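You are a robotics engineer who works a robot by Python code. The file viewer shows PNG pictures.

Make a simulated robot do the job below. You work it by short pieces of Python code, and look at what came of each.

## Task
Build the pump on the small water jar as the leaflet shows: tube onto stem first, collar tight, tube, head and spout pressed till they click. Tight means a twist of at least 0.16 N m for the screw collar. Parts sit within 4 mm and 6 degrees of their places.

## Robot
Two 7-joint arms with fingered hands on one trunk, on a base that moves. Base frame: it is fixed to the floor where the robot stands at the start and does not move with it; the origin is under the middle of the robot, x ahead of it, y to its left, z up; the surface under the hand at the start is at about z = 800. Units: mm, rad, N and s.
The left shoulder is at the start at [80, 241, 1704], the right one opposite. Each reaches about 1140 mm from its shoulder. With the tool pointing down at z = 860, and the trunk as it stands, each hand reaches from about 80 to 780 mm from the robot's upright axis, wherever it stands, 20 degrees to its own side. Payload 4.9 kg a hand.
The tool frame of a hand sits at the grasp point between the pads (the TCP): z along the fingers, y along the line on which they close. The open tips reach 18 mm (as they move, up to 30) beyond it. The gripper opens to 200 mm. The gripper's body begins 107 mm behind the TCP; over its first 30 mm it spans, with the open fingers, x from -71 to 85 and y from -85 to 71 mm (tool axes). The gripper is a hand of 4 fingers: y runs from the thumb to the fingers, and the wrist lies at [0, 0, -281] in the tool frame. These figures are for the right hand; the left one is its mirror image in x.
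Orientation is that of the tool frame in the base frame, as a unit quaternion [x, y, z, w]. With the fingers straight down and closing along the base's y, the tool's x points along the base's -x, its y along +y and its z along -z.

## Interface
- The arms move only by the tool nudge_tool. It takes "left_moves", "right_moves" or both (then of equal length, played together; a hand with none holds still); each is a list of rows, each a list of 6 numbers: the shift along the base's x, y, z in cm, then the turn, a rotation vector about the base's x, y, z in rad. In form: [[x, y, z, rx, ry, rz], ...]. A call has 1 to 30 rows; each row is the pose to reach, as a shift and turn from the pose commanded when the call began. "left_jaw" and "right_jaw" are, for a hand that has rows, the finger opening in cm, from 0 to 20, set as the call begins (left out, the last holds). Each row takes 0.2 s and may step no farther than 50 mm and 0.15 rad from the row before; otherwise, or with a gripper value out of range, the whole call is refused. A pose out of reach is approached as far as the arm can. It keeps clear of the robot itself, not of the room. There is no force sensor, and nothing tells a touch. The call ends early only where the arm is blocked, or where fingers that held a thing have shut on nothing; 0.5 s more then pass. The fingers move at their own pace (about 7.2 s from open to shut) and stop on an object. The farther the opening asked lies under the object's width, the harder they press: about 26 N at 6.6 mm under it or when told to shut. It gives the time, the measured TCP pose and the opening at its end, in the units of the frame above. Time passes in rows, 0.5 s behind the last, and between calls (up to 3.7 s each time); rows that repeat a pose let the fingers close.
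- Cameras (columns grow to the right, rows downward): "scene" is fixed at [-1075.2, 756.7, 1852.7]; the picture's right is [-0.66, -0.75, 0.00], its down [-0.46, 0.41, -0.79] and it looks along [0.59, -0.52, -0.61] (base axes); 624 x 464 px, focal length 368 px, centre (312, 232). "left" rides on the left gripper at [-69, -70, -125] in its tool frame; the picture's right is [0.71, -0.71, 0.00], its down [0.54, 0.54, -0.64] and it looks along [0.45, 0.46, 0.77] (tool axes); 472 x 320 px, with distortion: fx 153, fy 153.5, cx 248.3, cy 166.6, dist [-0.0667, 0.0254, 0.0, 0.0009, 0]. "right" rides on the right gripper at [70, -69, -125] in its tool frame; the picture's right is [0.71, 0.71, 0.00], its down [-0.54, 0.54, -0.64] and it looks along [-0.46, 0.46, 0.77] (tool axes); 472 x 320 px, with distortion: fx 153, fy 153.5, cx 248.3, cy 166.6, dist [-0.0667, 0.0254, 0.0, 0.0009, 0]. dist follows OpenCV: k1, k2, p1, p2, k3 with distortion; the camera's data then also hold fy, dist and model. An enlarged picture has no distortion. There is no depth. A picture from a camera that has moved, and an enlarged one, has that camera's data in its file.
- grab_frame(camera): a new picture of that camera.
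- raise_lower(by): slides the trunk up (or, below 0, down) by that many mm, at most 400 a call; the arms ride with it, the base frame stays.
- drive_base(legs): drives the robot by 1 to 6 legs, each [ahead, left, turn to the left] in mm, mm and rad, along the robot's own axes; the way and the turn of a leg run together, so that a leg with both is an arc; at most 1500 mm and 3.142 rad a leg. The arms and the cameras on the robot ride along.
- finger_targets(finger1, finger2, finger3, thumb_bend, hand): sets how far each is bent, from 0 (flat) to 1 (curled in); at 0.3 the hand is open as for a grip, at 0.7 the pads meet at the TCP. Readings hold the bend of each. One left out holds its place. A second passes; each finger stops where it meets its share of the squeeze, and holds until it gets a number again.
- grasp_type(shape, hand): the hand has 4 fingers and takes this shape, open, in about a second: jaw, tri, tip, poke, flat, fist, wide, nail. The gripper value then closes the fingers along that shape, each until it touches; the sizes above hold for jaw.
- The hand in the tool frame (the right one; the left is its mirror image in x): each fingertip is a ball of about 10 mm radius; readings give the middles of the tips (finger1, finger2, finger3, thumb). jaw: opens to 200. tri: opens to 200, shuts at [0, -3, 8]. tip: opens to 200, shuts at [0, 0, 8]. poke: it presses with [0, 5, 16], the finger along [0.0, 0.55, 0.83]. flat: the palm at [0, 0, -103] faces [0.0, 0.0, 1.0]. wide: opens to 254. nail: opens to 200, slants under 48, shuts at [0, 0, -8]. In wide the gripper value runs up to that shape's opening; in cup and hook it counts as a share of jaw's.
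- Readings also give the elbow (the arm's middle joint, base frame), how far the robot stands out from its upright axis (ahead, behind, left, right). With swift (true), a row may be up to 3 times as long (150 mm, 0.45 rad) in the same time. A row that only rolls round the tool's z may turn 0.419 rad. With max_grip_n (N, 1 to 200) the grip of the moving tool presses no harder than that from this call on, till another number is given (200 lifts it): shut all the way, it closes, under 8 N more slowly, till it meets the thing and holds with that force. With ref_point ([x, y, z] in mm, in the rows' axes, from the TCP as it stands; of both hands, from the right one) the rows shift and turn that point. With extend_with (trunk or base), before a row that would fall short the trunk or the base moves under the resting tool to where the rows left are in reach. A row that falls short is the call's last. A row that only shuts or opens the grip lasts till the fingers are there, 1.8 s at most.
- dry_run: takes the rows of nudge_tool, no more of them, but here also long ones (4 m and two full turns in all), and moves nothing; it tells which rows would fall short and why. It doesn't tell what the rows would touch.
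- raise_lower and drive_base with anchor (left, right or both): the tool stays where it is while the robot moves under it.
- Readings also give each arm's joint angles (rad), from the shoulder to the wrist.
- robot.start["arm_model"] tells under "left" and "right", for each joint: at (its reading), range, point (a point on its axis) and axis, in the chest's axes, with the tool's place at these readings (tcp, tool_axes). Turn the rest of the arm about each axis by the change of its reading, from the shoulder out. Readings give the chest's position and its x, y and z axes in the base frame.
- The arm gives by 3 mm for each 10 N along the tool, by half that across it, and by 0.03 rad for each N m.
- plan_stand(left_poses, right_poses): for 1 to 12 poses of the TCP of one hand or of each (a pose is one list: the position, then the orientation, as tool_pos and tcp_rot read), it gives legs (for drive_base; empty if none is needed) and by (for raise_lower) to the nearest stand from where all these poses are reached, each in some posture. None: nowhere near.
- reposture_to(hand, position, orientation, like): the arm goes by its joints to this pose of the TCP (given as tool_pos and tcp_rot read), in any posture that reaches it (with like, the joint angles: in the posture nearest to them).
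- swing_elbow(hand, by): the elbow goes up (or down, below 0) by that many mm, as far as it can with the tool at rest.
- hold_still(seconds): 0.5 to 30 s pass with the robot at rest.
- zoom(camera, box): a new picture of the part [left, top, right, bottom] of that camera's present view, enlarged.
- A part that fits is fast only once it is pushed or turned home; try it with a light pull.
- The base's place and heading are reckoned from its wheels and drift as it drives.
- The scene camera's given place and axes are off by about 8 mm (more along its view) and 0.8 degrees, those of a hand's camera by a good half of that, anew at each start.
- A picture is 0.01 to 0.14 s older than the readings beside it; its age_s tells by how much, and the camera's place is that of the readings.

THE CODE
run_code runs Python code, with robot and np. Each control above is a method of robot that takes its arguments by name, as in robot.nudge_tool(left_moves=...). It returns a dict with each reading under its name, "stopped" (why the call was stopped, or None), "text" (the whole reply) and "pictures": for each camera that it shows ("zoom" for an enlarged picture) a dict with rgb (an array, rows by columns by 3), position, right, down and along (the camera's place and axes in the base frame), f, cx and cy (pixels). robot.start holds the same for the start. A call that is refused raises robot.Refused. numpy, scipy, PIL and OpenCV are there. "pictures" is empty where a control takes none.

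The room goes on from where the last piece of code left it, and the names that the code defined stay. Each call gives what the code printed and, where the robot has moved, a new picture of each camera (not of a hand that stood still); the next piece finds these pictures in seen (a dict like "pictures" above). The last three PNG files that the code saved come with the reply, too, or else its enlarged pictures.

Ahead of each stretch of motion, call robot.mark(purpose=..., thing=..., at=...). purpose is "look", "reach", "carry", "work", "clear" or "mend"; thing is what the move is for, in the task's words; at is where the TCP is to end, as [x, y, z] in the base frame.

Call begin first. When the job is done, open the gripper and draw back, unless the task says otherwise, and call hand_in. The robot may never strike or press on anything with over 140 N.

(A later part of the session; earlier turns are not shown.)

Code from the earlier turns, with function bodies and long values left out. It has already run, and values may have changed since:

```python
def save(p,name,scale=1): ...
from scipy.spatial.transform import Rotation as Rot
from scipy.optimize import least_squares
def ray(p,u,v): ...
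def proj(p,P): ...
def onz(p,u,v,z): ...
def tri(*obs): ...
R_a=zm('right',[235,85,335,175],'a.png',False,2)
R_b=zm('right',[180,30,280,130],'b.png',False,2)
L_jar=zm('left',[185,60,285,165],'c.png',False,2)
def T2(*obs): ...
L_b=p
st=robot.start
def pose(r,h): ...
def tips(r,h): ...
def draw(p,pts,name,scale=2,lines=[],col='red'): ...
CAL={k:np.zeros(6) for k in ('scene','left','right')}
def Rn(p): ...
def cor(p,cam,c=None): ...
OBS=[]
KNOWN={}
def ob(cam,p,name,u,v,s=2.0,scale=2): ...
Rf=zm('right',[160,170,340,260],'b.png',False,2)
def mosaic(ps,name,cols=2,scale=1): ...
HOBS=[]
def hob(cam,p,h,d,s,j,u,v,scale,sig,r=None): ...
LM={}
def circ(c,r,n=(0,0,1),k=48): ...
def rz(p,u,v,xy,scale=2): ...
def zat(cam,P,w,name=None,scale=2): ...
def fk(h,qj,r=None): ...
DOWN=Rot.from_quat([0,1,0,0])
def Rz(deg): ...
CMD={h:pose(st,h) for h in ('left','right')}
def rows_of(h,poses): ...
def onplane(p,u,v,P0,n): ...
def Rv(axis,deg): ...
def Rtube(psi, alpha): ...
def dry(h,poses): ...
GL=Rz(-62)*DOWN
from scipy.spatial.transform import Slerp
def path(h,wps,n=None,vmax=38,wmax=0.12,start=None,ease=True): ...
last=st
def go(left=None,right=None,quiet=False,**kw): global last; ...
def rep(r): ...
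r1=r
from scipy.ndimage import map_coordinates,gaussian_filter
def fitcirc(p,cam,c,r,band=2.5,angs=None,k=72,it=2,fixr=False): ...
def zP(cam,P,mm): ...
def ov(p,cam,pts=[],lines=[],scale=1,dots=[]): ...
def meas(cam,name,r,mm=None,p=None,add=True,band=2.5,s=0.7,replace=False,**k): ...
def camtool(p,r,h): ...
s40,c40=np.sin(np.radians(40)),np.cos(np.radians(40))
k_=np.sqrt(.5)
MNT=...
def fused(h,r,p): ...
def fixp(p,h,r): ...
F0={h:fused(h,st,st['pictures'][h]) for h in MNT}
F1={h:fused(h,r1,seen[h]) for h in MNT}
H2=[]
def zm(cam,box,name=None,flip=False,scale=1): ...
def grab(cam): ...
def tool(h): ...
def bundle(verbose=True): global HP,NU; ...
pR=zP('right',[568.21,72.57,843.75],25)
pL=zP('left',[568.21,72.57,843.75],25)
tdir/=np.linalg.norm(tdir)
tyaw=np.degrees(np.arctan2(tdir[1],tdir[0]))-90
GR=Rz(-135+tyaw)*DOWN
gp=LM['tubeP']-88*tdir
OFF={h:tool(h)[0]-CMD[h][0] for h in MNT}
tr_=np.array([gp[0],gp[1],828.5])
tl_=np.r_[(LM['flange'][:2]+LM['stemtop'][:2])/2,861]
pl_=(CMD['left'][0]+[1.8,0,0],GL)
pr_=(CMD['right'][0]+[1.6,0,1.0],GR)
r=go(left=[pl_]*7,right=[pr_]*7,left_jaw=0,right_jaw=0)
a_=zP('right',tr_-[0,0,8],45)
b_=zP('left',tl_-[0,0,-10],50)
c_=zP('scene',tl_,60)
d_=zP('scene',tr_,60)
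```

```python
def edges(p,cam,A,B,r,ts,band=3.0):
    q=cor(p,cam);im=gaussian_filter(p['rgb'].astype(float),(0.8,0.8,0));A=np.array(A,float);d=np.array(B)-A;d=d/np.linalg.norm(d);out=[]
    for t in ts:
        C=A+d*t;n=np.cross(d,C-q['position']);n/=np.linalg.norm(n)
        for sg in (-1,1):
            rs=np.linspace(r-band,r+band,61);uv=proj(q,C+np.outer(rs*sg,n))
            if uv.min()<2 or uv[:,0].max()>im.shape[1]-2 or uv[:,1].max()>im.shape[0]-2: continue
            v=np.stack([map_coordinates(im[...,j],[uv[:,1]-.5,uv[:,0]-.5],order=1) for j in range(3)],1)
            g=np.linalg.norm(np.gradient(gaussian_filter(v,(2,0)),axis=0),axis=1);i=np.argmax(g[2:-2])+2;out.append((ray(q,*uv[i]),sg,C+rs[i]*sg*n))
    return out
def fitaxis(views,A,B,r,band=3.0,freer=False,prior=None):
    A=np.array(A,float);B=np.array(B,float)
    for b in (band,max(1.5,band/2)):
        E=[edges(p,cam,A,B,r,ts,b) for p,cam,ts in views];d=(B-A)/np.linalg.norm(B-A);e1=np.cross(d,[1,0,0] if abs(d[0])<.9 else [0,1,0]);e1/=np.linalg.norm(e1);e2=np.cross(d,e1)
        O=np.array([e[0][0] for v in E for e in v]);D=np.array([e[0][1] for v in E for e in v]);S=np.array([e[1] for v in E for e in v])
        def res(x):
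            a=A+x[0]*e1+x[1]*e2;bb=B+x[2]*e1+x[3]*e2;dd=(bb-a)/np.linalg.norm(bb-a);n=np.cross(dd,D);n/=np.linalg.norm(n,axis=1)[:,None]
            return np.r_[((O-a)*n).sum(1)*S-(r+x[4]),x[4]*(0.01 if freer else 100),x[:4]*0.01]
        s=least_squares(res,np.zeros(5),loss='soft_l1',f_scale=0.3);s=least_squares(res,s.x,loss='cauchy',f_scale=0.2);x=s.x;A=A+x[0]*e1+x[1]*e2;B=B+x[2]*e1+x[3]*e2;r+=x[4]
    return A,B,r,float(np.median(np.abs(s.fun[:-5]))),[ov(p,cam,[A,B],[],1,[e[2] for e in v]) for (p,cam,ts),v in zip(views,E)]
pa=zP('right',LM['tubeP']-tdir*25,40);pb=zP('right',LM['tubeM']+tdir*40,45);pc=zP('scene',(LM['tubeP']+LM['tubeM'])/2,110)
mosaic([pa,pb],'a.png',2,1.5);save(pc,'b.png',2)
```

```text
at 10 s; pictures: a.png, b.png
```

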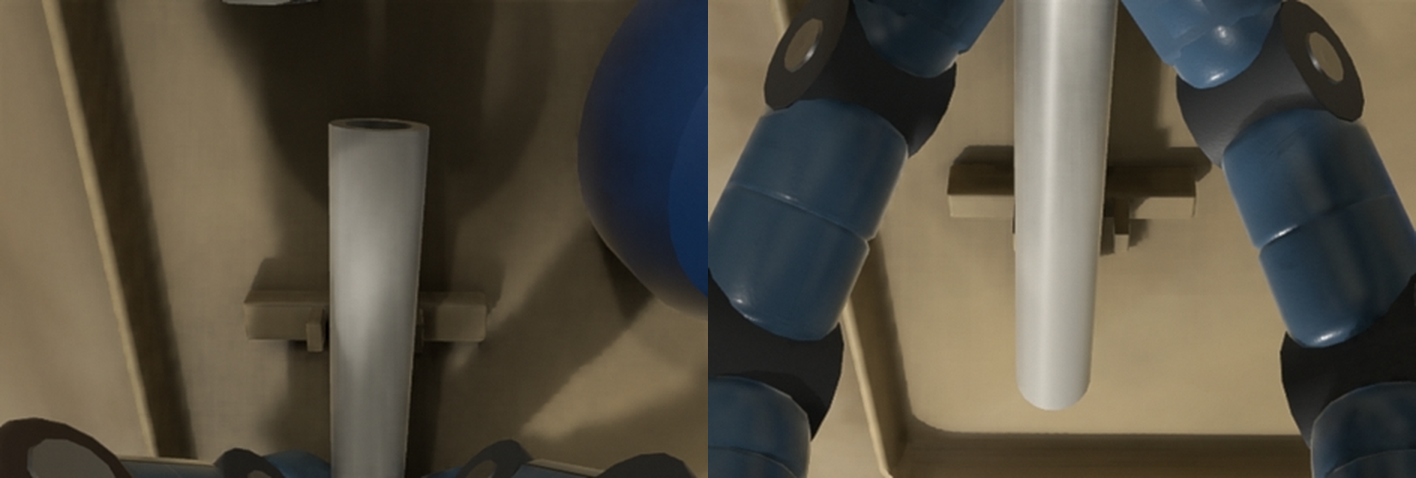

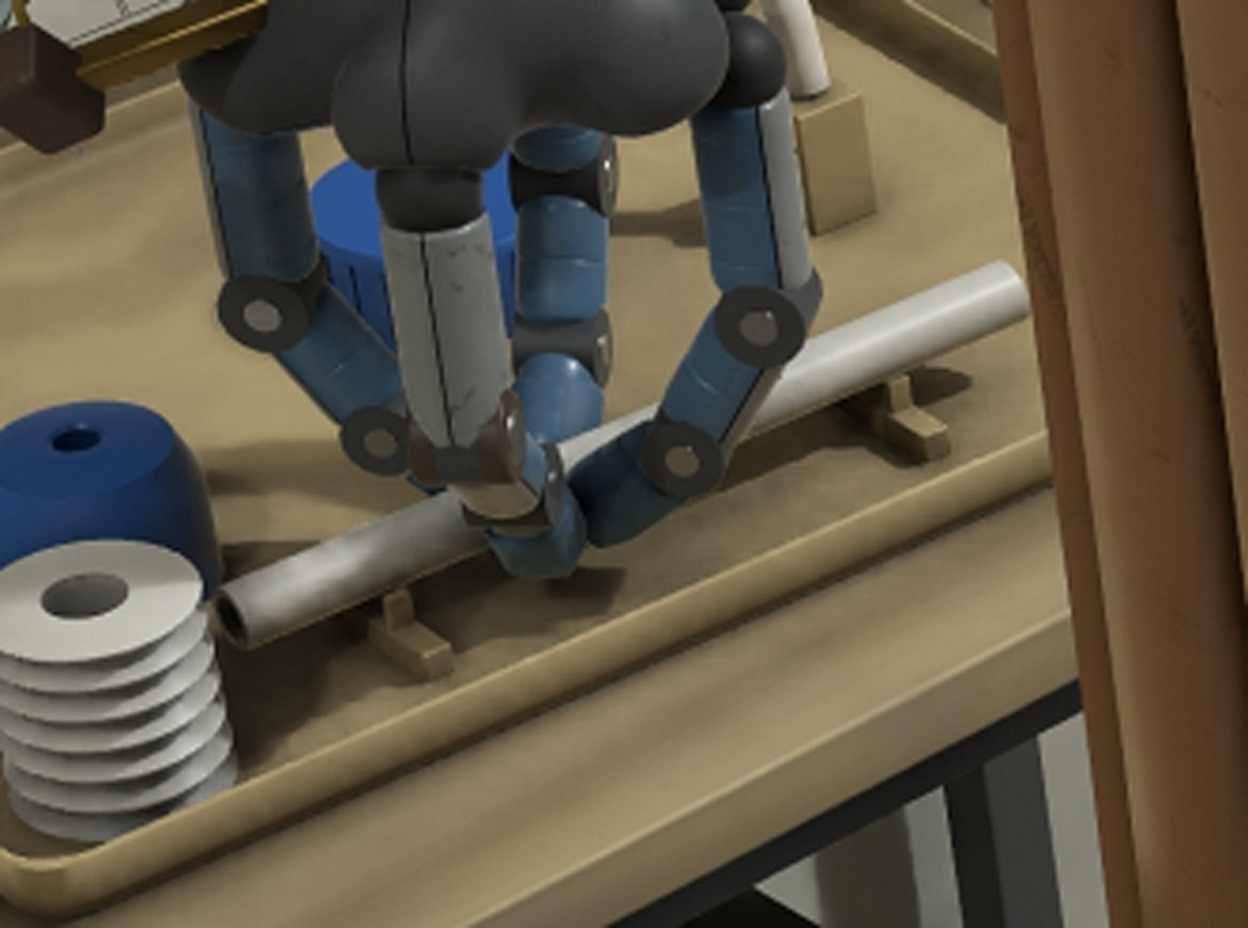

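```python
A0=tri((cor(pa,'right'),379/1.5,124/1.5),(cor(pc,'scene'),231/2,617/2));B0=tri((cor(pb,'right'),(1053-708)/1.5,381/1.5),(cor(pc,'scene'),1012/2,288/2));print(A0,B0)
A,B,rr,e,ims=fitaxis([(pa,'right',np.arange(3,50,3)),(pb,'right',np.arange(125,205,4)),(pc,'scene',np.r_[np.arange(5,50,3),np.arange(155,208,3)])],A0[0],B0[0],7.8,2,True);print(A,B,rr,e,np.linalg.norm(A-B))
tp,tR=tool('right');TA=tR.inv().apply(A-tp);TB=tR.inv().apply(B-tp);print(TA,TB)
def align(a,b):
    a=a/np.linalg.norm(a);b=np.array(b,float)/np.linalg.norm(b);c=np.cross(a,b);s=np.linalg.norm(c)
    return Rot.from_rotvec(c/max(s,1e-12)*np.arctan2(s,a@b))
RU=Rtube(-135,52);RU=align(RU.apply(TA-TB),[0,0,1])*RU
ASM=np.array([520,265.]);pu=np.r_[ASM,812]-RU.apply(TB);print(pu,RU.apply([0,0,1]),'wrist',pu+RU.apply([0,0,-281]),'body',pu+RU.apply([0,0,-120]))
c0=CMD['right'][0];sl=Slerp([0,1],Rot.concatenate([GR,RU]));print((RU*GR.inv()).magnitude())
PR=path('right',[(c0+[0,0,45],GR),([510,60,985],sl(0.45)),([pu[0]-3,pu[1]-25,985],RU),(pu,RU)],26)
c1=CMD['left'][0]
PL=path('left',[(c1+[0,0,60],GL),([690,150,1080],GL),([640,255,1135],GL),([ASM[0]+1,ASM[1]+1,1125],GL)],26)
for (p,R),(p2,R2) in zip(PR,PL): print(p.round(),'top',(p+R.apply(TA)).round(),'bot',(p+R.apply(TB)).round(),'cam',(p+R.apply(MNT['right'][0])).round(),'| L',p2.round())
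print(robot.dry_run(left_moves=rows_of('left',PL),right_moves=rows_of('right',PR))['text'])
```

```text
(array([506.71,  71.38, 823.84]), [0.1, 0.1]) (array([ 510.15, -144.57,  827.58]), [1.0, 1.0])
[506.84  71.37 823.07] [ 510.44 -144.6   825.61] 8.128054429029094 0.10476171769387754 216.01197926045435
[ 63.4  -58.25   7.05] [-94.42  89.22   4.38]
[515.74 260.73 941.84] [0.62 0.79 0.01] wrist [342.8   39.28 938.36] body [441.89 166.16 940.36]
1.6918039131574805
[508. -13. 831.] top [507.  73. 824.] bot [ 510. -143.  827.] cam [503.  85. 956.] | L [689. 101. 861.]
[508. -13. 840.] top [507.  73. 833.] bot [ 510. -143.  835.] cam [503.  85. 964.] | L [689. 101. 867.]
[508. -13. 853.] top [507.  73. 846.] bot [ 510. -143.  849.] cam [503.  85. 978.] | L [689. 101. 876.]
[508. -13. 870.] top [507.  73. 863.] bot [ 510. -143.  865.] cam [503.  85. 994.] | L [689. 101. 890.]
[508. -12. 885.] top [509.  74. 883.] bot [ 508. -142.  875.] cam [ 503.   80. 1015.] | L [689. 101. 906.]
[508.  -9. 904.] top [511.  77. 908.] bot [ 505. -137.  883.] cam [ 502.   73. 1040.] | L [689. 101. 927.]
[508.  -2. 925.] top [514.  83. 936.] bot [ 502. -128.  892.] cam [ 500.   67. 1067.] | L [689. 103. 952.]
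[508.   8. 944.] top [517.  91. 964.] bot [ 500. -114.  900.] cam [ 498.   64. 1092.] | L [689. 108. 978.]
[509.  19. 960.] top [519. 100. 988.] bot [498. -98. 905.] cam [ 495.   62. 1112.] | L [ 690.  115. 1004.]
[509.  32. 973.] top [ 521.  110. 1008.] bot [497. -79. 907.] cam [ 492.   61. 1128.] | L [ 690.  123. 1029.]
[510.  46. 982.] top [ 522.  119. 1024.] bot [496. -59. 905.] cam [ 488.   61. 1138.] | L [ 690.  133. 1052.]
[510.  59. 985.] top [ 524.  128. 1035.] bot [495. -37. 899.] cam [ 484.   61. 1142.] | L [ 690.  144. 1071.]
[510.  73. 985.] top [ 524.  137. 1041.] bot [496. -15. 890.] cam [ 479.   61. 1140.] | L [ 690.  156. 1086.]
[510.  90. 985.] top [ 525.  148. 1047.] bot [496.  12. 882.] cam [ 474.   65. 1137.] | L [ 685.  176. 1101.]
[511. 109. 985.] top [ 525.  160. 1053.] bot [497.  41. 875.] cam [ 469.   71. 1133.] | L [ 676.  201. 1114.]
[511. 129. 985.] top [ 524.  174. 1058.] bot [499.  72. 869.] cam [ 463.   80. 1128.] | L [ 665.  227. 1125.]
[511. 150. 985.] top [ 523.  188. 1062.] bot [501. 105. 864.] cam [ 457.   90. 1121.] | L [ 652.  247. 1133.]
[511. 172. 985.] top [ 522.  202. 1065.] bot [504. 138. 860.] cam [ 451.  101. 1114.] | L [ 638.  256. 1135.]
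[512. 193. 985.] top [ 521.  215. 1068.] bot [508. 171. 857.] cam [ 445.  113. 1105.] | L [ 621.  259. 1135.]
[512. 213. 985.] top [ 519.  227. 1070.] bot [512. 203. 855.] cam [ 439.  125. 1095.] | L [ 599.  262. 1134.]
[513. 229. 985.] top [ 518.  236. 1071.] bot [515. 229. 855.] cam [ 435.  134. 1086.] | L [ 578.  264. 1133.]
[513. 241. 982.] top [ 517.  245. 1068.] bot [517. 245. 852.] cam [ 433.  144. 1079.] | L [ 558.  265. 1131.]
[514. 250. 967.] top [ 518.  254. 1053.] bot [518. 254. 837.] cam [ 434.  153. 1063.] | L [ 542.  266. 1129.]
[515. 256. 953.] top [ 519.  260. 1039.] bot [519. 260. 823.] cam [ 435.  159. 1049.] | L [ 531.  266. 1127.]
[516. 260. 944.] top [ 520.  264. 1031.] bot [520. 264. 815.] cam [ 435.  162. 1041.] | L [ 523.  266. 1125.]
[516. 261. 942.] top [ 520.  265. 1028.] bot [520. 265. 812.] cam [ 436.  164. 1038.] | L [ 521.  266. 1125.]
every row is in reach
left fingertips at the last pose, as now bent (base frame): [[526.0, 252.0, 1119.0], [532.0, 271.0, 1118.0], [513.0, 277.0, 1118.0], [507.0, 257.0, 1118.0]]
right fingertips at the last pose, as now bent (base frame): [[530.0, 254.0, 950.0], [530.0, 254.0, 935.0], [506.0, 270.0, 938.0], [507.0, 272.0, 955.0]]
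at 10 s; pictures: scene
```

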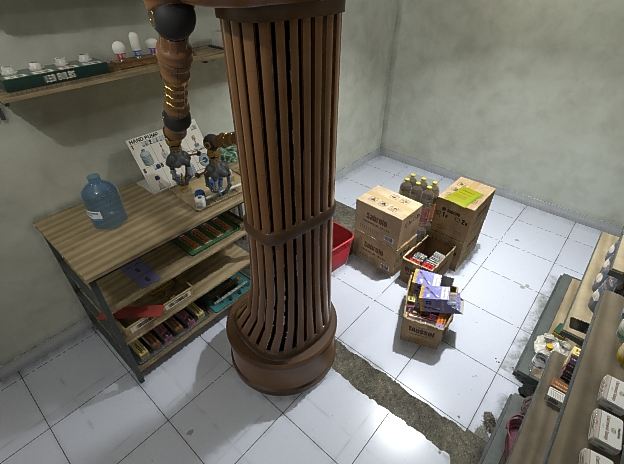

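```python
RU=Rtube(-135,52);RU=align(RU.apply(TA-TB),[0,0,1])*RU
ASM=np.array([485,280.]);pu=np.r_[ASM,812]-RU.apply(TB);print(pu,'wrist',pu+RU.apply([0,0,-281]),'bellows in tool',(Rz(-52).apply(LM['bellows']-pu)))
sl=Slerp([0,1],Rot.concatenate([GR,RU]))
PR=path('right',[(c0+[0,0,50],GR),([500,60,1010],sl(0.4)),([pu[0]+2,pu[1]-45,1010],sl(0.93)),(pu,RU)],24)
PL=path('left',[(c1+[0,0,60],GL),([690,150,1080],GL),([640,265,1135],GL),([ASM[0]+1,ASM[1]+1,1125],GL)],24)
for (p,R),(p2,R2) in list(zip(PR,PL))[8:]: print(p.round(),'top',(p+R.apply(TA)).round(),'bot',(p+R.apply(TB)).round(),'cam',(p+R.apply(MNT['right'][0])).round(),'| L',p2.round())
print(robot.dry_run(left_moves=rows_of('left',PL+[(PL[-1][0]-[0,0,85],GL)]),right_moves=rows_of('right',PR+[(pu-[0,0,14],RU)]))['text'])
```

```text
[480.74 275.73 941.84] wrist [307.8   54.28 938.36] bellows in tool [-124.19 -108.78  -88.08]
[503.  35. 997.] top [ 514.  115. 1029.] bot [491. -78. 935.] cam [ 487.   70. 1151.] | L [ 690.  127. 1038.]
[ 501.   51. 1008.] top [ 513.  127. 1049.] bot [487. -55. 935.] cam [ 481.   72. 1164.] | L [ 690.  139. 1063.]
[ 499.   67. 1010.] top [ 513.  138. 1058.] bot [485. -31. 926.] cam [ 474.   72. 1167.] | L [ 690.  151. 1082.]
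[ 497.   85. 1010.] top [ 511.  150. 1065.] bot [483.  -4. 916.] cam [ 467.   75. 1166.] | L [ 686.  173. 1098.]
[ 495.  105. 1010.] top [ 509.  163. 1072.] bot [481.  26. 908.] cam [ 459.   81. 1163.] | L [ 677.  203. 1113.]
[ 492.  127. 1010.] top [ 506.  178. 1078.] bot [479.  59. 900.] cam [ 450.   89. 1158.] | L [ 664.  234. 1126.]
[ 490.  149. 1010.] top [ 503.  193. 1083.] bot [478.  93. 893.] cam [ 442.   99. 1153.] | L [ 650.  258. 1134.]
[ 488.  172. 1010.] top [ 500.  209. 1087.] bot [478. 129. 888.] cam [ 433.  110. 1145.] | L [ 634.  267. 1135.]
[ 485.  195. 1010.] top [ 496.  223. 1091.] bot [479. 164. 884.] cam [ 424.  122. 1137.] | L [ 613.  272. 1135.]
[ 484.  217. 1010.] top [ 492.  236. 1094.] bot [481. 199. 881.] cam [ 415.  134. 1127.] | L [ 588.  276. 1134.]
[ 482.  236. 1009.] top [ 489.  248. 1094.] bot [483. 228. 879.] cam [ 409.  146. 1117.] | L [ 560.  278. 1133.]
[482. 250. 992.] top [ 488.  260. 1078.] bot [483. 247. 862.] cam [ 406.  158. 1096.] | L [ 535.  280. 1131.]
[481. 262. 971.] top [ 486.  269. 1057.] bot [484. 261. 841.] cam [ 403.  167. 1072.] | L [ 514.  281. 1129.]
[481. 269. 954.] top [ 486.  275. 1040.] bot [485. 272. 824.] cam [ 402.  173. 1053.] | L [ 499.  281. 1127.]
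[481. 274. 945.] top [ 485.  279. 1031.] bot [485. 278. 815.] cam [ 401.  177. 1042.] | L [ 489.  281. 1125.]
[481. 276. 942.] top [ 485.  280. 1028.] bot [485. 280. 812.] cam [ 401.  179. 1038.] | L [ 486.  281. 1125.]
every row is in reach
left fingertips at the last pose, as now bent (base frame): [[491.0, 267.0, 1034.0], [497.0, 286.0, 1033.0], [478.0, 292.0, 1033.0], [472.0, 272.0, 1033.0]]
right fingertips at the last pose, as now bent (base frame): [[495.0, 269.0, 936.0], [495.0, 269.0, 921.0], [471.0, 285.0, 924.0], [472.0, 287.0, 941.0]]
at 10 s; pictures: scene
```

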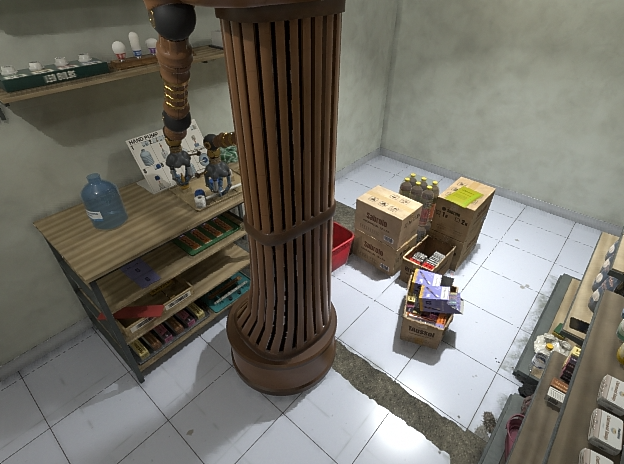

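```python
PL=path('left',[(c1+[0,0,60],GL),([675,155,1075],GL),([625,265,1130],GL),([ASM[0]+1,ASM[1]+1,1125],GL)],24)
robot.mark(purpose='carry',thing='tube and stem',at=pu.tolist())
r=go(left=PL,right=PR)
for h in MNT: print(h,tool(h)[0])
```

```text
left [ 484.2  278.9 1125. ] err [-1.8 -2.1  0. ] [-0.1   0.06 -0.01] open 12.0 [[-14.1, 0.1, 7.2], [-0.2, 13.9, 6.8], [15.4, -1.1, 7.7], [-0.4, -15.0, 6.6]] q [1.696, 0.351, -1.848, 2.103, 0.367, -1.972, 0.808]
right [480.3 274.8 942.1] err [-0.44 -0.93  0.26] [-0.08  0.06  0.18] open 27.9 [[14.1, 5.5, 4.0], [2.2, 17.2, 5.3], [-14.4, -6.0, 4.8], [0.0, -18.2, 4.0]] q [1.583, -0.325, -1.731, 0.562, 2.201, -0.944, -0.562]
t 19.4 chest [3.7, 3.4, 1703.8] [-3.9, -4.7, 0.0]
left [ 484.33  279.49 1126.06]
right [480.44 274.86 943.17]
at 19 s; pictures: scene, right, left
```

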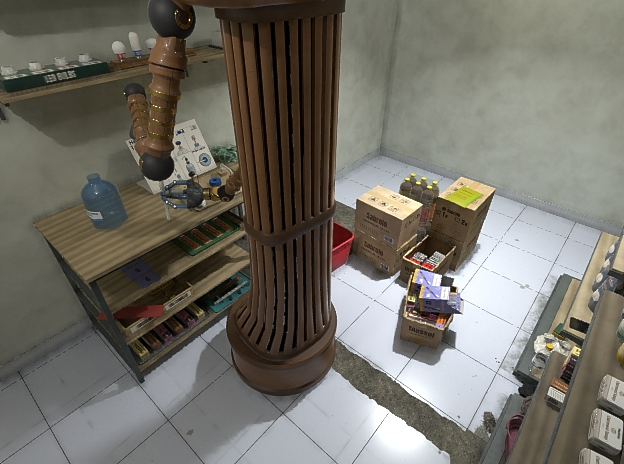

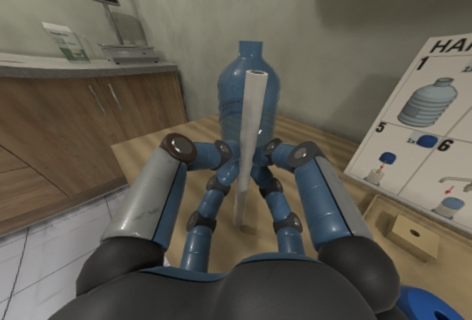

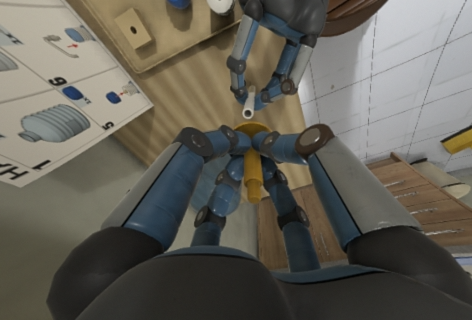

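```python
pa=zm('right',[205,0,305,140]);pb=zm('right',[215,170,275,240]);pl2=zm('left',[220,75,280,135]);pc=zP('scene',[485,280,900],115);pd=zm('right',[225,0,300,85])
mosaic([pa,pb,pl2,pd],'a.png',2,1.5);save(pc,'b.png',2)
```

```text
at 19 s; pictures: a.png, b.png
```

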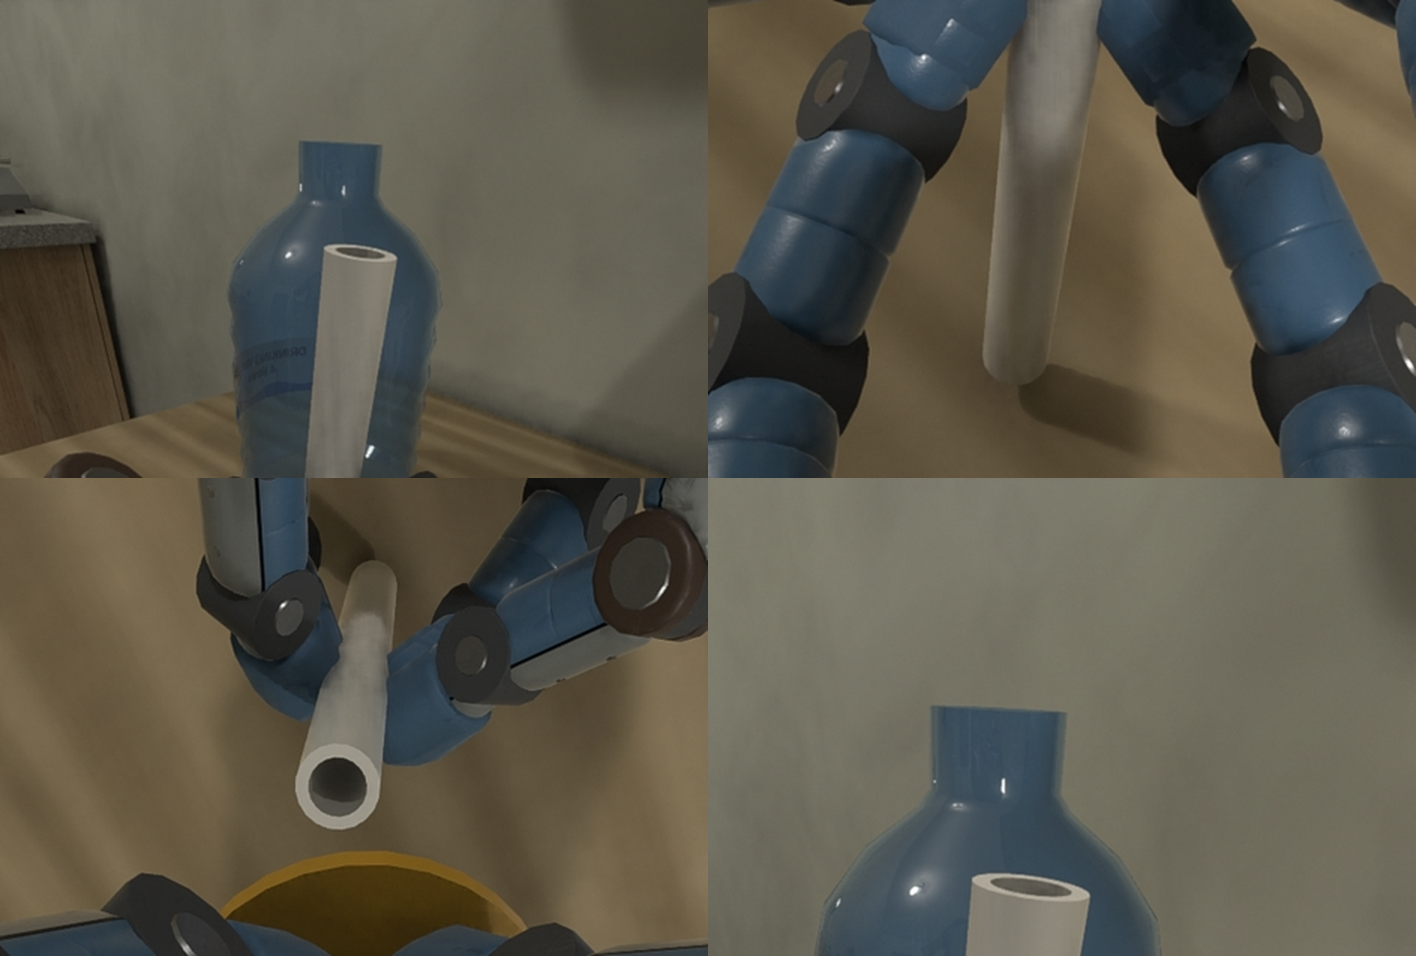

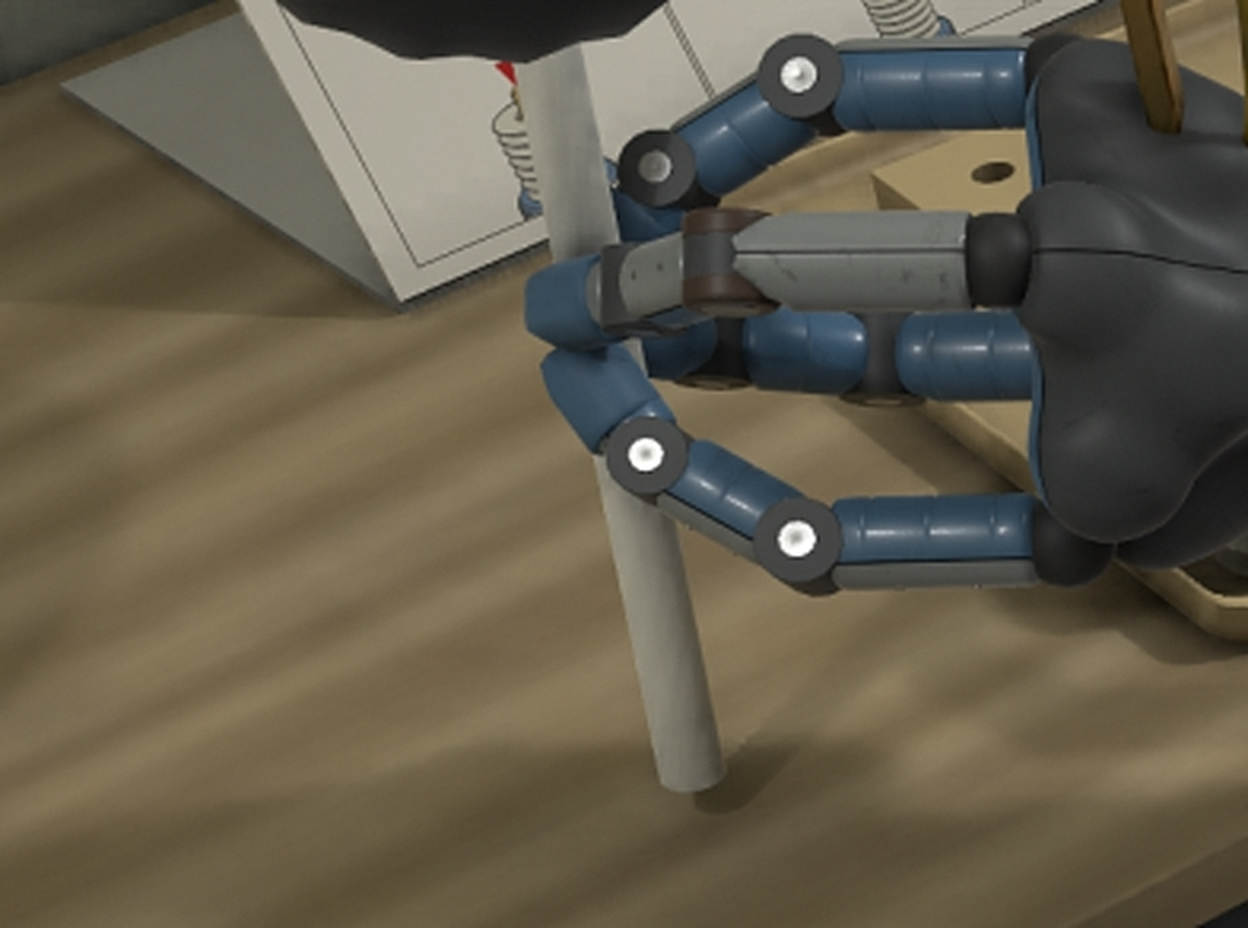

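```python
ob('right',pd,'mouth',999-708,709-478,2,1.5)
ob('right',pd,'tt1',1031-708,887-478,1.5,1.5);ob('left',pl2,'tt1',338,786-478,1.5,1.5)
ob('right',pb,'tb1',1015-708,359,3,1.5);ob('scene',pc,'tb1',693,774,3,2);ob('left',pl2,'tb1',374,583-478,3,1.5)
bundle()
A,B,rr,e,ims=fitaxis([(pa,'right',np.arange(4,55,3)),(pb,'right',np.arange(125,205,4)),(pc,'scene',np.r_[np.arange(35,55,3),np.arange(150,208,3)]),(pl2,'left',np.r_[np.arange(4,40,4),np.arange(190,212,4)])],LM['tt1'],LM['tb1'],8.0,2,True);print(A,B,rr,e,np.linalg.norm(A-B))
tp,tR=tool('left');ps=zP('left',tp+tR.apply([0,0,-15]),42)
mosaic(ims,'a.png');ov(ps,'left',[tp+tR.apply([0,0,z]) for z in(-50,-34,21.5)],[circ(tp+tR.apply([0,0,21.5]),27),circ(tp+tR.apply([0,0,-34]),8),circ(tp+tR.apply([0,0,-50]),4.3)],2).save('b.png')
```

```text
res left [1. 0. 0.] [ 0.84 -0.  ]
cost 25.95766749200015 232 [ 92.88  10.76 -58.05 106.8    9.99 -18.43  11.64]
scene [ 2.11 -7.14  6.7 ] [0.28 0.34 0.03] +- [3.59 4.35 1.69] [0.12 0.1  0.08]
left [-2.09  3.94  7.29] [-0.17 -0.15  0.07] +- [0.35 0.54 0.52] [0.12 0.11 0.07]
right [ 3.07 -2.58 -2.56] [ 0.08 -0.   -0.18] +- [0.35 0.54 0.53] [0.1  0.1  0.07]
bellows [489.94 110.9  853.64] [0.43 0.4  0.71]
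collar [639.13 -59.19 829.21] [0.7  0.5  1.06]
flange [687.73  99.39 839.1 ] [0.54 0.55 1.23]
head [569.78  72.47 842.87] [0.39 0.34 0.74]
leafBL [765.05 245.22 803.75] [2.16 1.78 2.45]
leafTL [ 911.97  264.54 1064.87] [2.53 1.06 1.53]
mouth [ 662.52  502.54 1050.22] [0.75 0.56 0.72]
sptip [ 610.25 -150.39  838.31] [1.07 0.78 1.66]
stemtop [687.84  99.8  910.33] [0.52 0.61 1.14]
tabFL [316.42 718.73 798.11] [1.82 1.33 1.71]
tb1 [478.96 287.98 812.75] [0.83 0.65 1.12]
tt1 [ 485.78  271.95 1027.65] [0.53 0.59 0.57]
tubeM [ 512.55 -141.48  820.83] [0.56 0.72 0.97]
tubeP [502.6   72.8  821.38] [0.44 0.39 1.33]
[ 486.18  272.11 1027.65] [479.61 288.67 812.78] 8.046034071276708 0.14077854667903633 215.60399874601316
at 19 s; pictures: a.png, b.png
```

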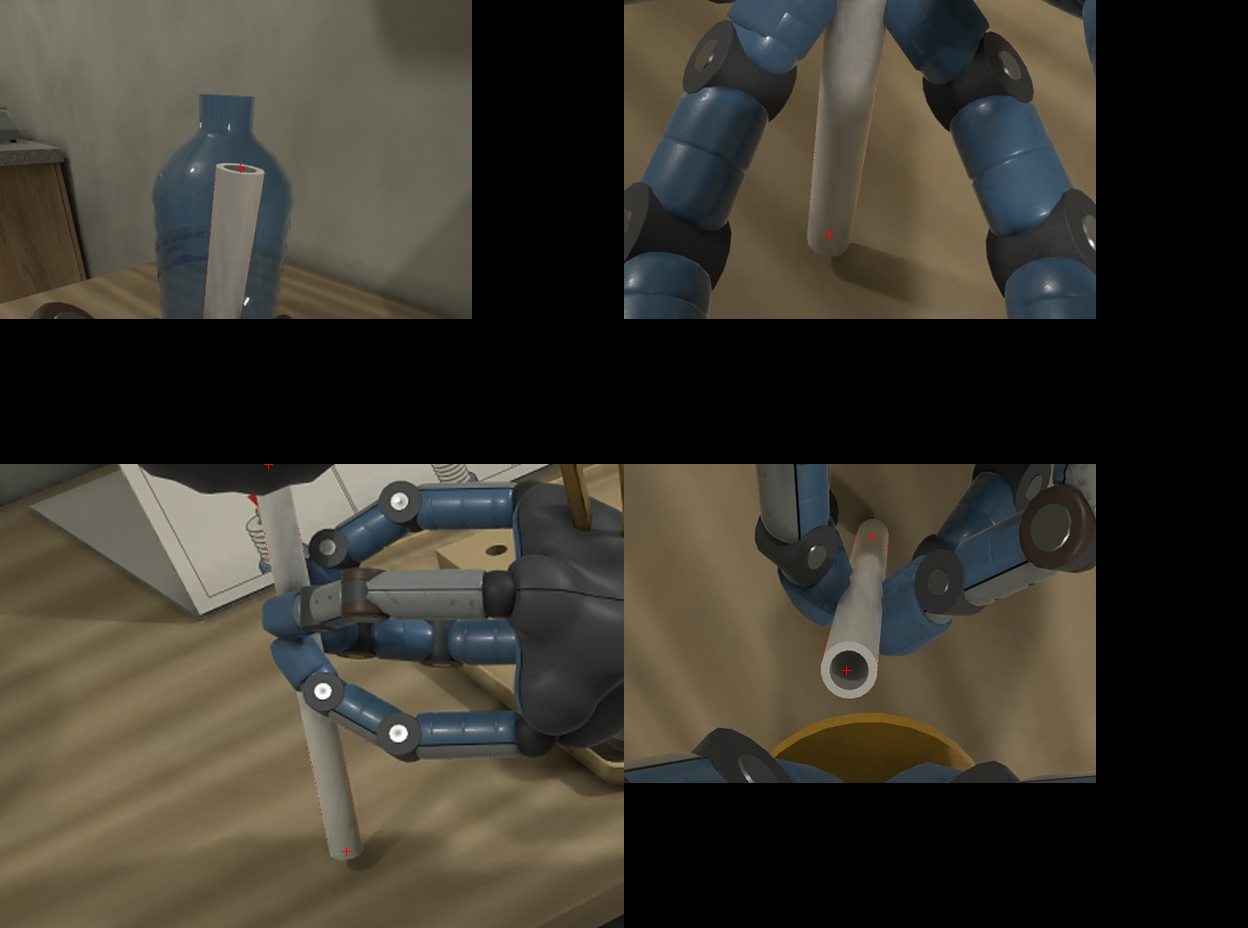

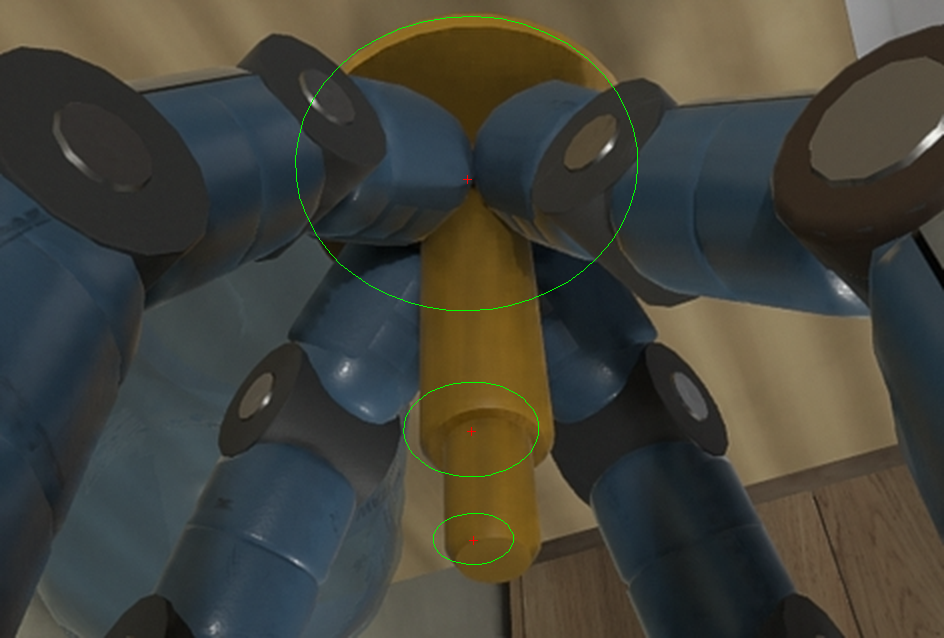

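```python
def fitstem(ps,top_px,flange_px,extra=[],hand=None):
    tp,tR=ps['tool'];q=cor(ps,'left');g=np.mean(last['left_fingertips'],0)
    def model(x):
        u=tR.apply([x[3],x[4],-1]);u/=np.linalg.norm(u);return tp+tR.apply(x[:3]),u
    def res(x):
        F,u=model(x);r=[]
        o,d=ray(q,*top_px);r+=list(np.cross(F+u*71.2-o,d)/0.2)
        for px in flange_px: r.append((np.linalg.norm(onplane(q,*px,F,u)-F)-27.2)/0.3)
        r+=list(np.cross(tp+tR.apply(g)-F,u)/0.8)
        for f in extra: r+=list(np.atleast_1d(f(F,u)))
        return r
    s=least_squares(res,[0,0,21,0,0]);return s,*model(s.x)
s,F,u=fitstem(ps,(493/2,560/2),[(a/2,b/2) for a,b in [(356,73),(386,49),(420,34),(472,26),(523,34),(560,55),(590,84)]]);print(s.x,np.degrees(s.x[3:]),s.fun,F,u)
```

```text
[-0.17  0.5  15.5  -0.02 -0.06] [-1.07 -3.67] [ 0.27 -0.12 -0.06 -2.98 -0.24  1.29  2.39  2.14 -0.46 -3.27  0.27  0.83  0.05] [ 484.86  279.55 1110.56] [-0.05 -0.04  1.  ]
at 19 s; pictures: none, as the robot has not moved
```

```python
tp,tR=tool('right');TA=tR.inv().apply(A-tp);TB=tR.inv().apply(B-tp)
dR=align(A-B,[0,0,1]);RU2=dR*CMD['right'][1]
XY=np.array([484.5,280.])
pr_=np.r_[XY,801.5]-(dR*tR).apply(TB)-(tp-CMD['right'][0])
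robot.mark(purpose='carry',thing='stem onto tube',at=[484.5,280,1083])
r=go(right=path('right',[(pr_,RU2)],5),left=path('left',[(CMD['left'][0]-[0,0,43],GL)],5))
for h in MNT: print(h,tool(h)[0])
pa=zm('right',[195,0,305,110],'a.png',scale=2);pc=zP('scene',[485,280,950],160);save(pc,'b.png',2)
```

```text
left [ 483.7  279.6 1082.3] err [-2.3 -1.4  0.3] [-0.1   0.06 -0.01] open 11.6 [[-14.1, 0.1, 7.2], [-0.2, 13.9, 6.8], [14.8, 0.4, 8.1], [-0.2, -15.4, 7.9]] q [1.646, 0.487, -1.934, 2.025, 0.466, -1.808, 0.937]
right [481.3 276.5 932.6] err [-0.34 -0.62  1.4 ] [-0.16  0.06  0.38] open 27.9 [[14.1, 5.5, 4.0], [2.2, 17.2, 5.3], [-14.4, -6.0, 4.8], [0.0, -18.2, 4.0]] q [1.552, -0.319, -1.717, 0.586, 2.196, -0.89, -0.614]
t 20.9 chest [3.6, 3.9, 1703.6] [-3.9, -4.7, 0.0]
left [ 484.48  280.1  1082.66]
right [480.9  275.73 933.44]
at 21 s; pictures: scene, right, left, a.png, b.png
```

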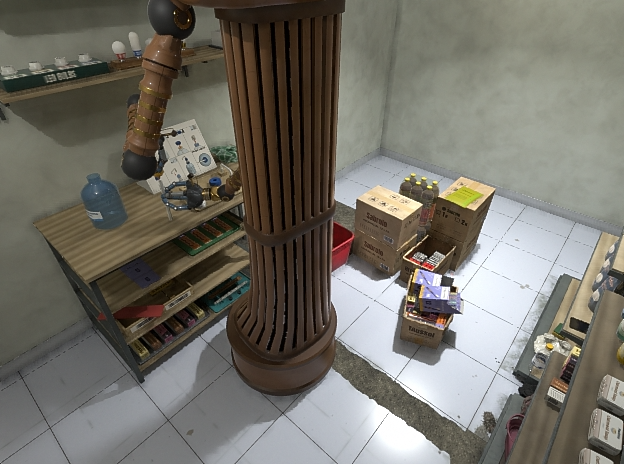

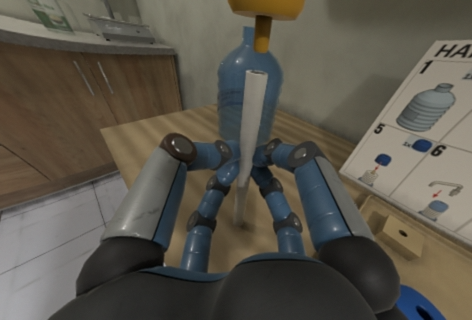

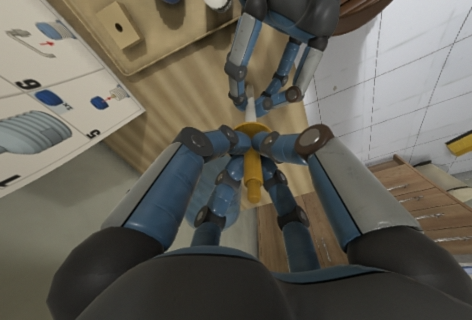

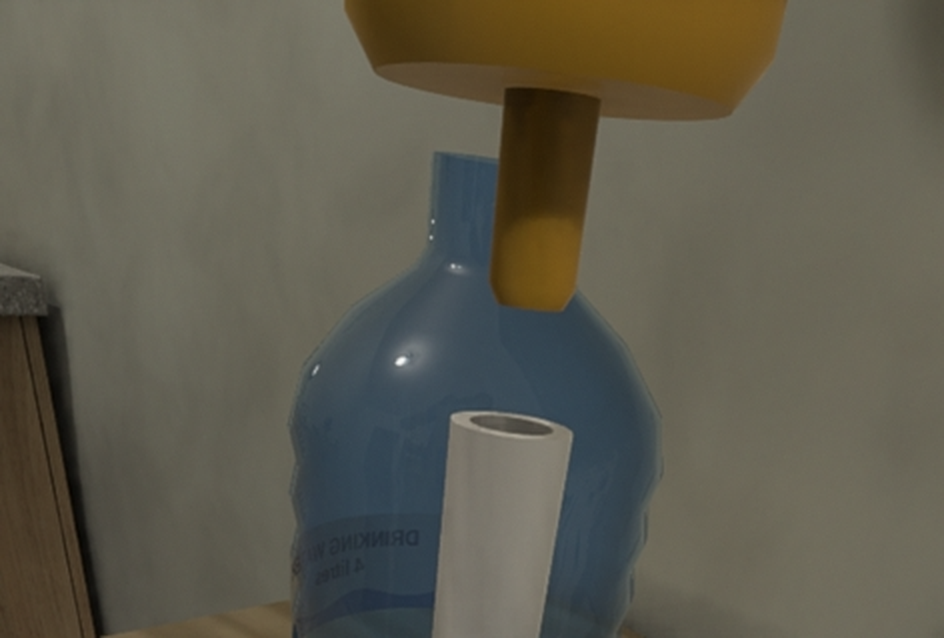

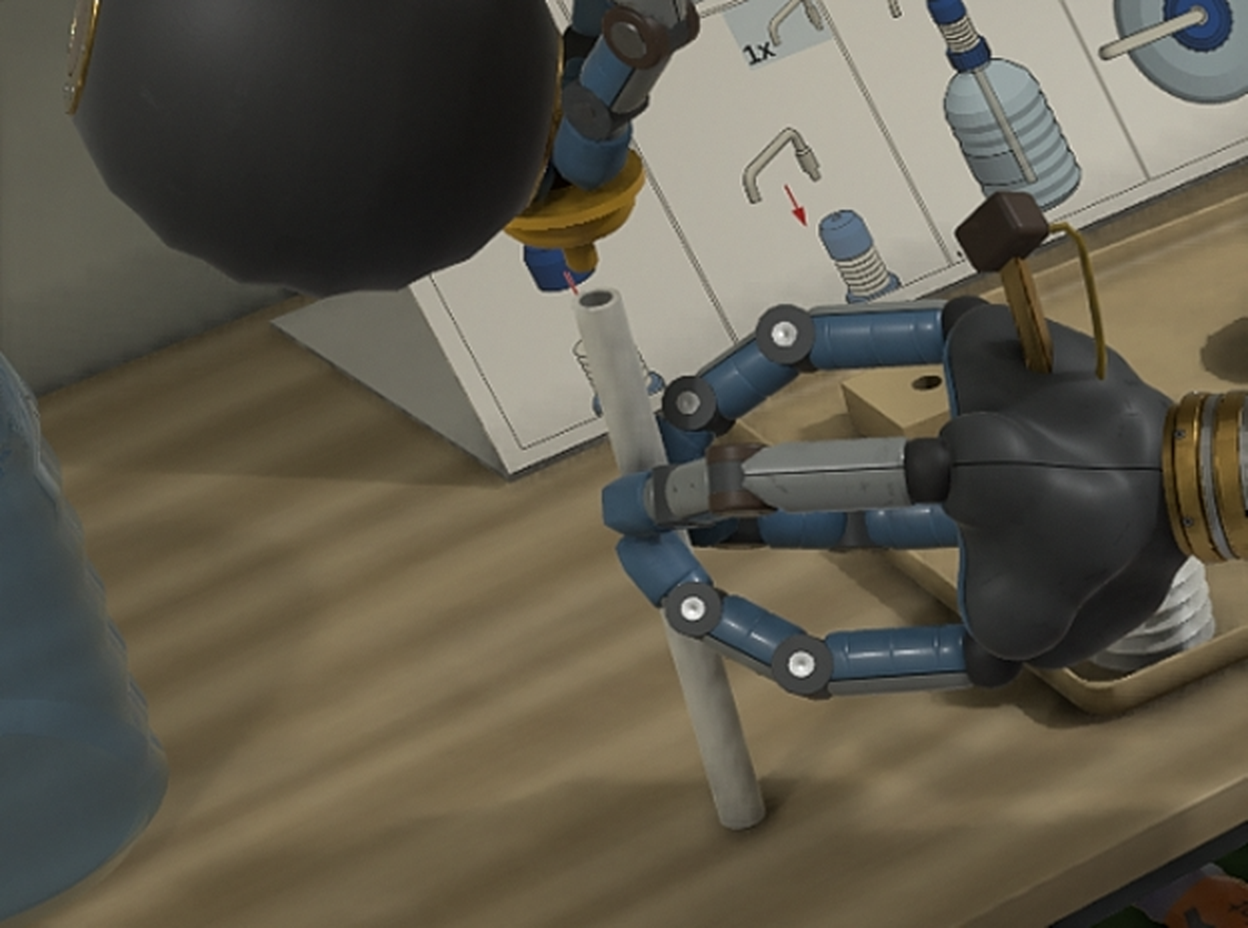

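```python
pe=zP('scene',[484.5,280,1035],32);pf=zP('right',[484.5,280,1030],26)
tp,tR=tool('left');ps=zP('left',tp+tR.apply([0,0,-15]),42)
save(pe,'a.png',2);save(pf,'b.png',2);save(ps,'c.png',2)
```

```text
at 21 s; pictures: a.png, b.png, c.png
```

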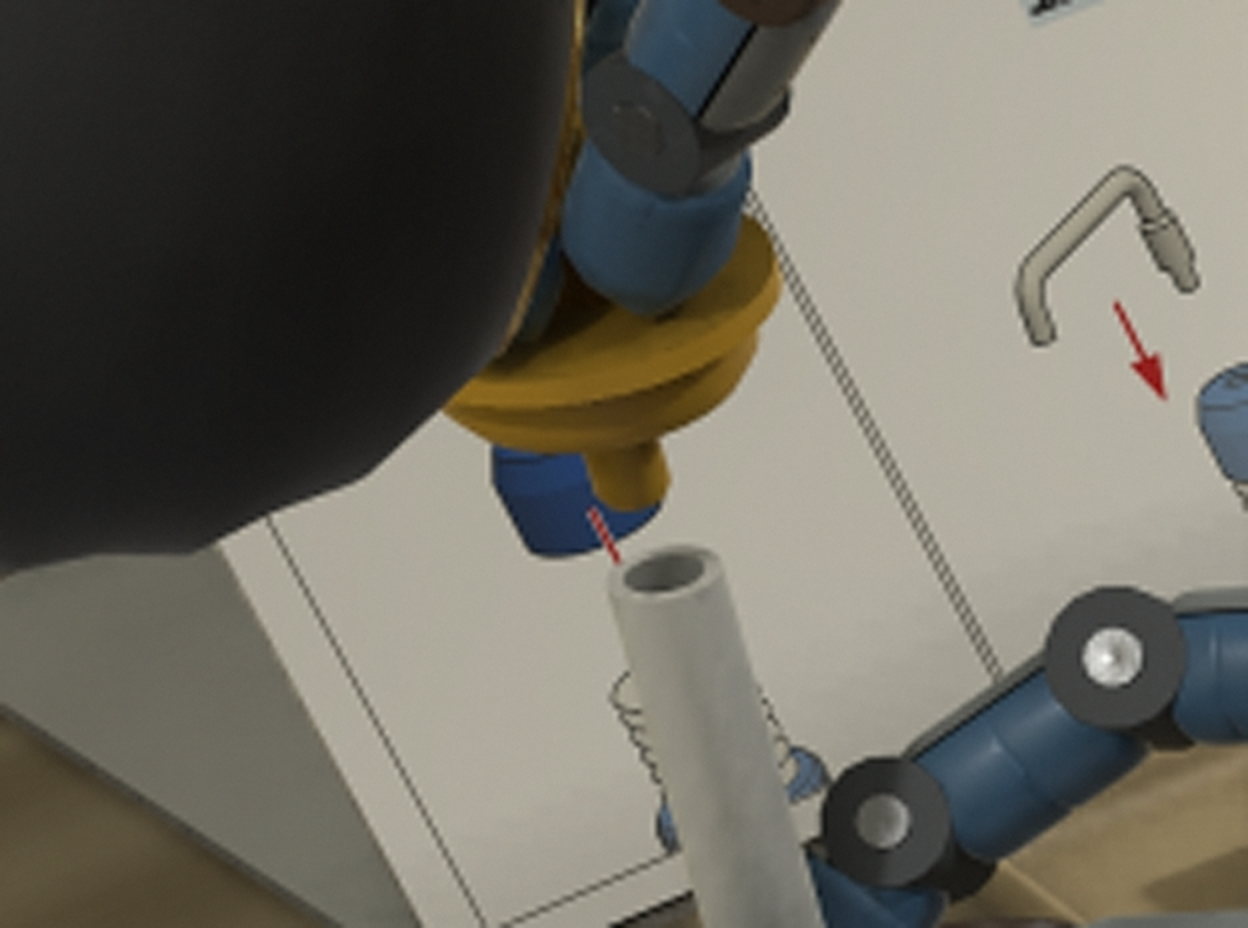

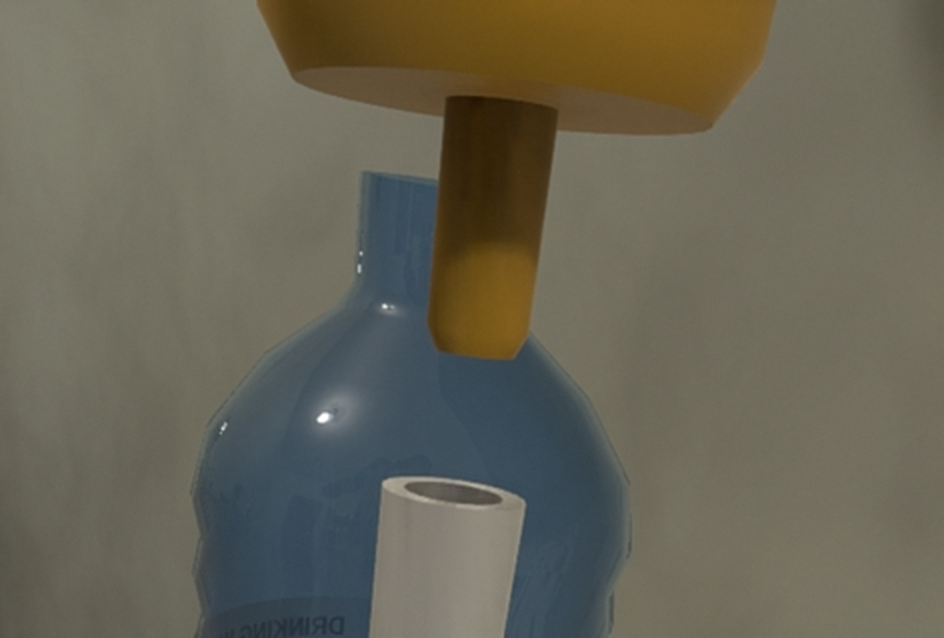

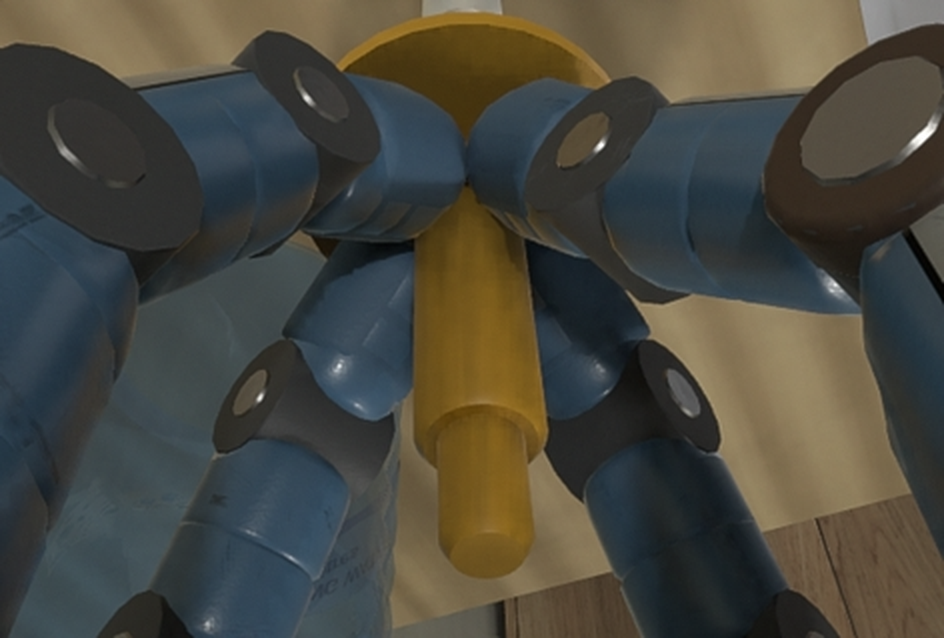

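```python
qe,qf=cor(pe,'scene'),cor(pf,'right')
TT=tri((qe,664.5/2,572/2),(qf,453.5/2,492/2));ST=tri((qe,636/2,496/2),(qf,477/2,355/2));print(TT,ST)
A,B,rr,e,ims=fitaxis([(pf,'right',np.arange(2,14,1.5)),(pe,'scene',np.arange(4,36,2)),(pc,'scene',np.r_[np.arange(5,50,3),np.arange(150,208,3)]),(zm('right',[215,170,275,240]),'right',np.arange(125,205,4))],TT[0],TT[0]-[0,0,215.6],8.0,2,True);print('tube',A,B,rr,e)
A2,B2,rr,e,ims2=fitaxis([(pf,'right',np.arange(3.5,20,1)),(pe,'scene',np.arange(3,7.5,.5))],ST[0],ST[0]+[0,0,20],5.2,1.5,True);print('spigot',A2,B2,rr,e)
o,d=ray(cor(ps,'left'),485/2,555/2)
zb=rz(qf,502,101,ST[0])[1];print('plug bottom z',zb,'len',zb-ST[0][2])
for L in (106,108,110):
    top=onz(cor(ps,'left'),485/2,555/2,ST[0][2]+L);print(L,top,np.degrees((top-ST[0])/L),'at tips',ST[0]+(top-ST[0])*(tp[2]-7.5-ST[0][2])/L-tp)
print([rz(qe,u_,v_,ST[0]) for u_,v_ in [(780,275),(756,340),(586,455),(664,452)]],[rz(qf,u_,v_,ST[0]) for u_,v_ in [(291,76),(712,126),(258,5),(775,10)]])
```

```text
(array([ 483.4 ,  279.17, 1018.03]), [0.3, 0.3]) (array([ 484.64,  279.7 , 1030.04]), [0.3, 0.3])
tube [ 483.84  279.34 1018.03] [483.9  279.19 802.43] 8.019556010296341 0.1367693587855161
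spigot [ 484.7   279.83 1030.04] [ 484.35  280.17 1050.04] 5.138461762536429 0.005164764223691165
plug bottom z 1048.7 len 18.660321632239857
106 [ 482.49  279.6  1136.04] [-1.16 -0.05 57.3 ] at tips [-0.75 -0.44 -7.5 ]
108 [ 481.83  277.08 1138.04] [-1.49 -1.39 57.3 ] at tips [-1.01 -1.49 -7.5 ]
110 [ 481.18  274.56 1140.04] [-1.81 -2.68 57.3 ] at tips [-1.26 -2.51 -7.5 ]
[(26.2, 1059.0), (20.9, 1049.8), (-5.0, 1037.4), (5.1, 1035.5)] [(-19.6, 1048.0), (18.4, 1048.9), (-22.5, 1051.9), (21.4, 1056.0)]
at 21 s; pictures: 141_zoom.png
```

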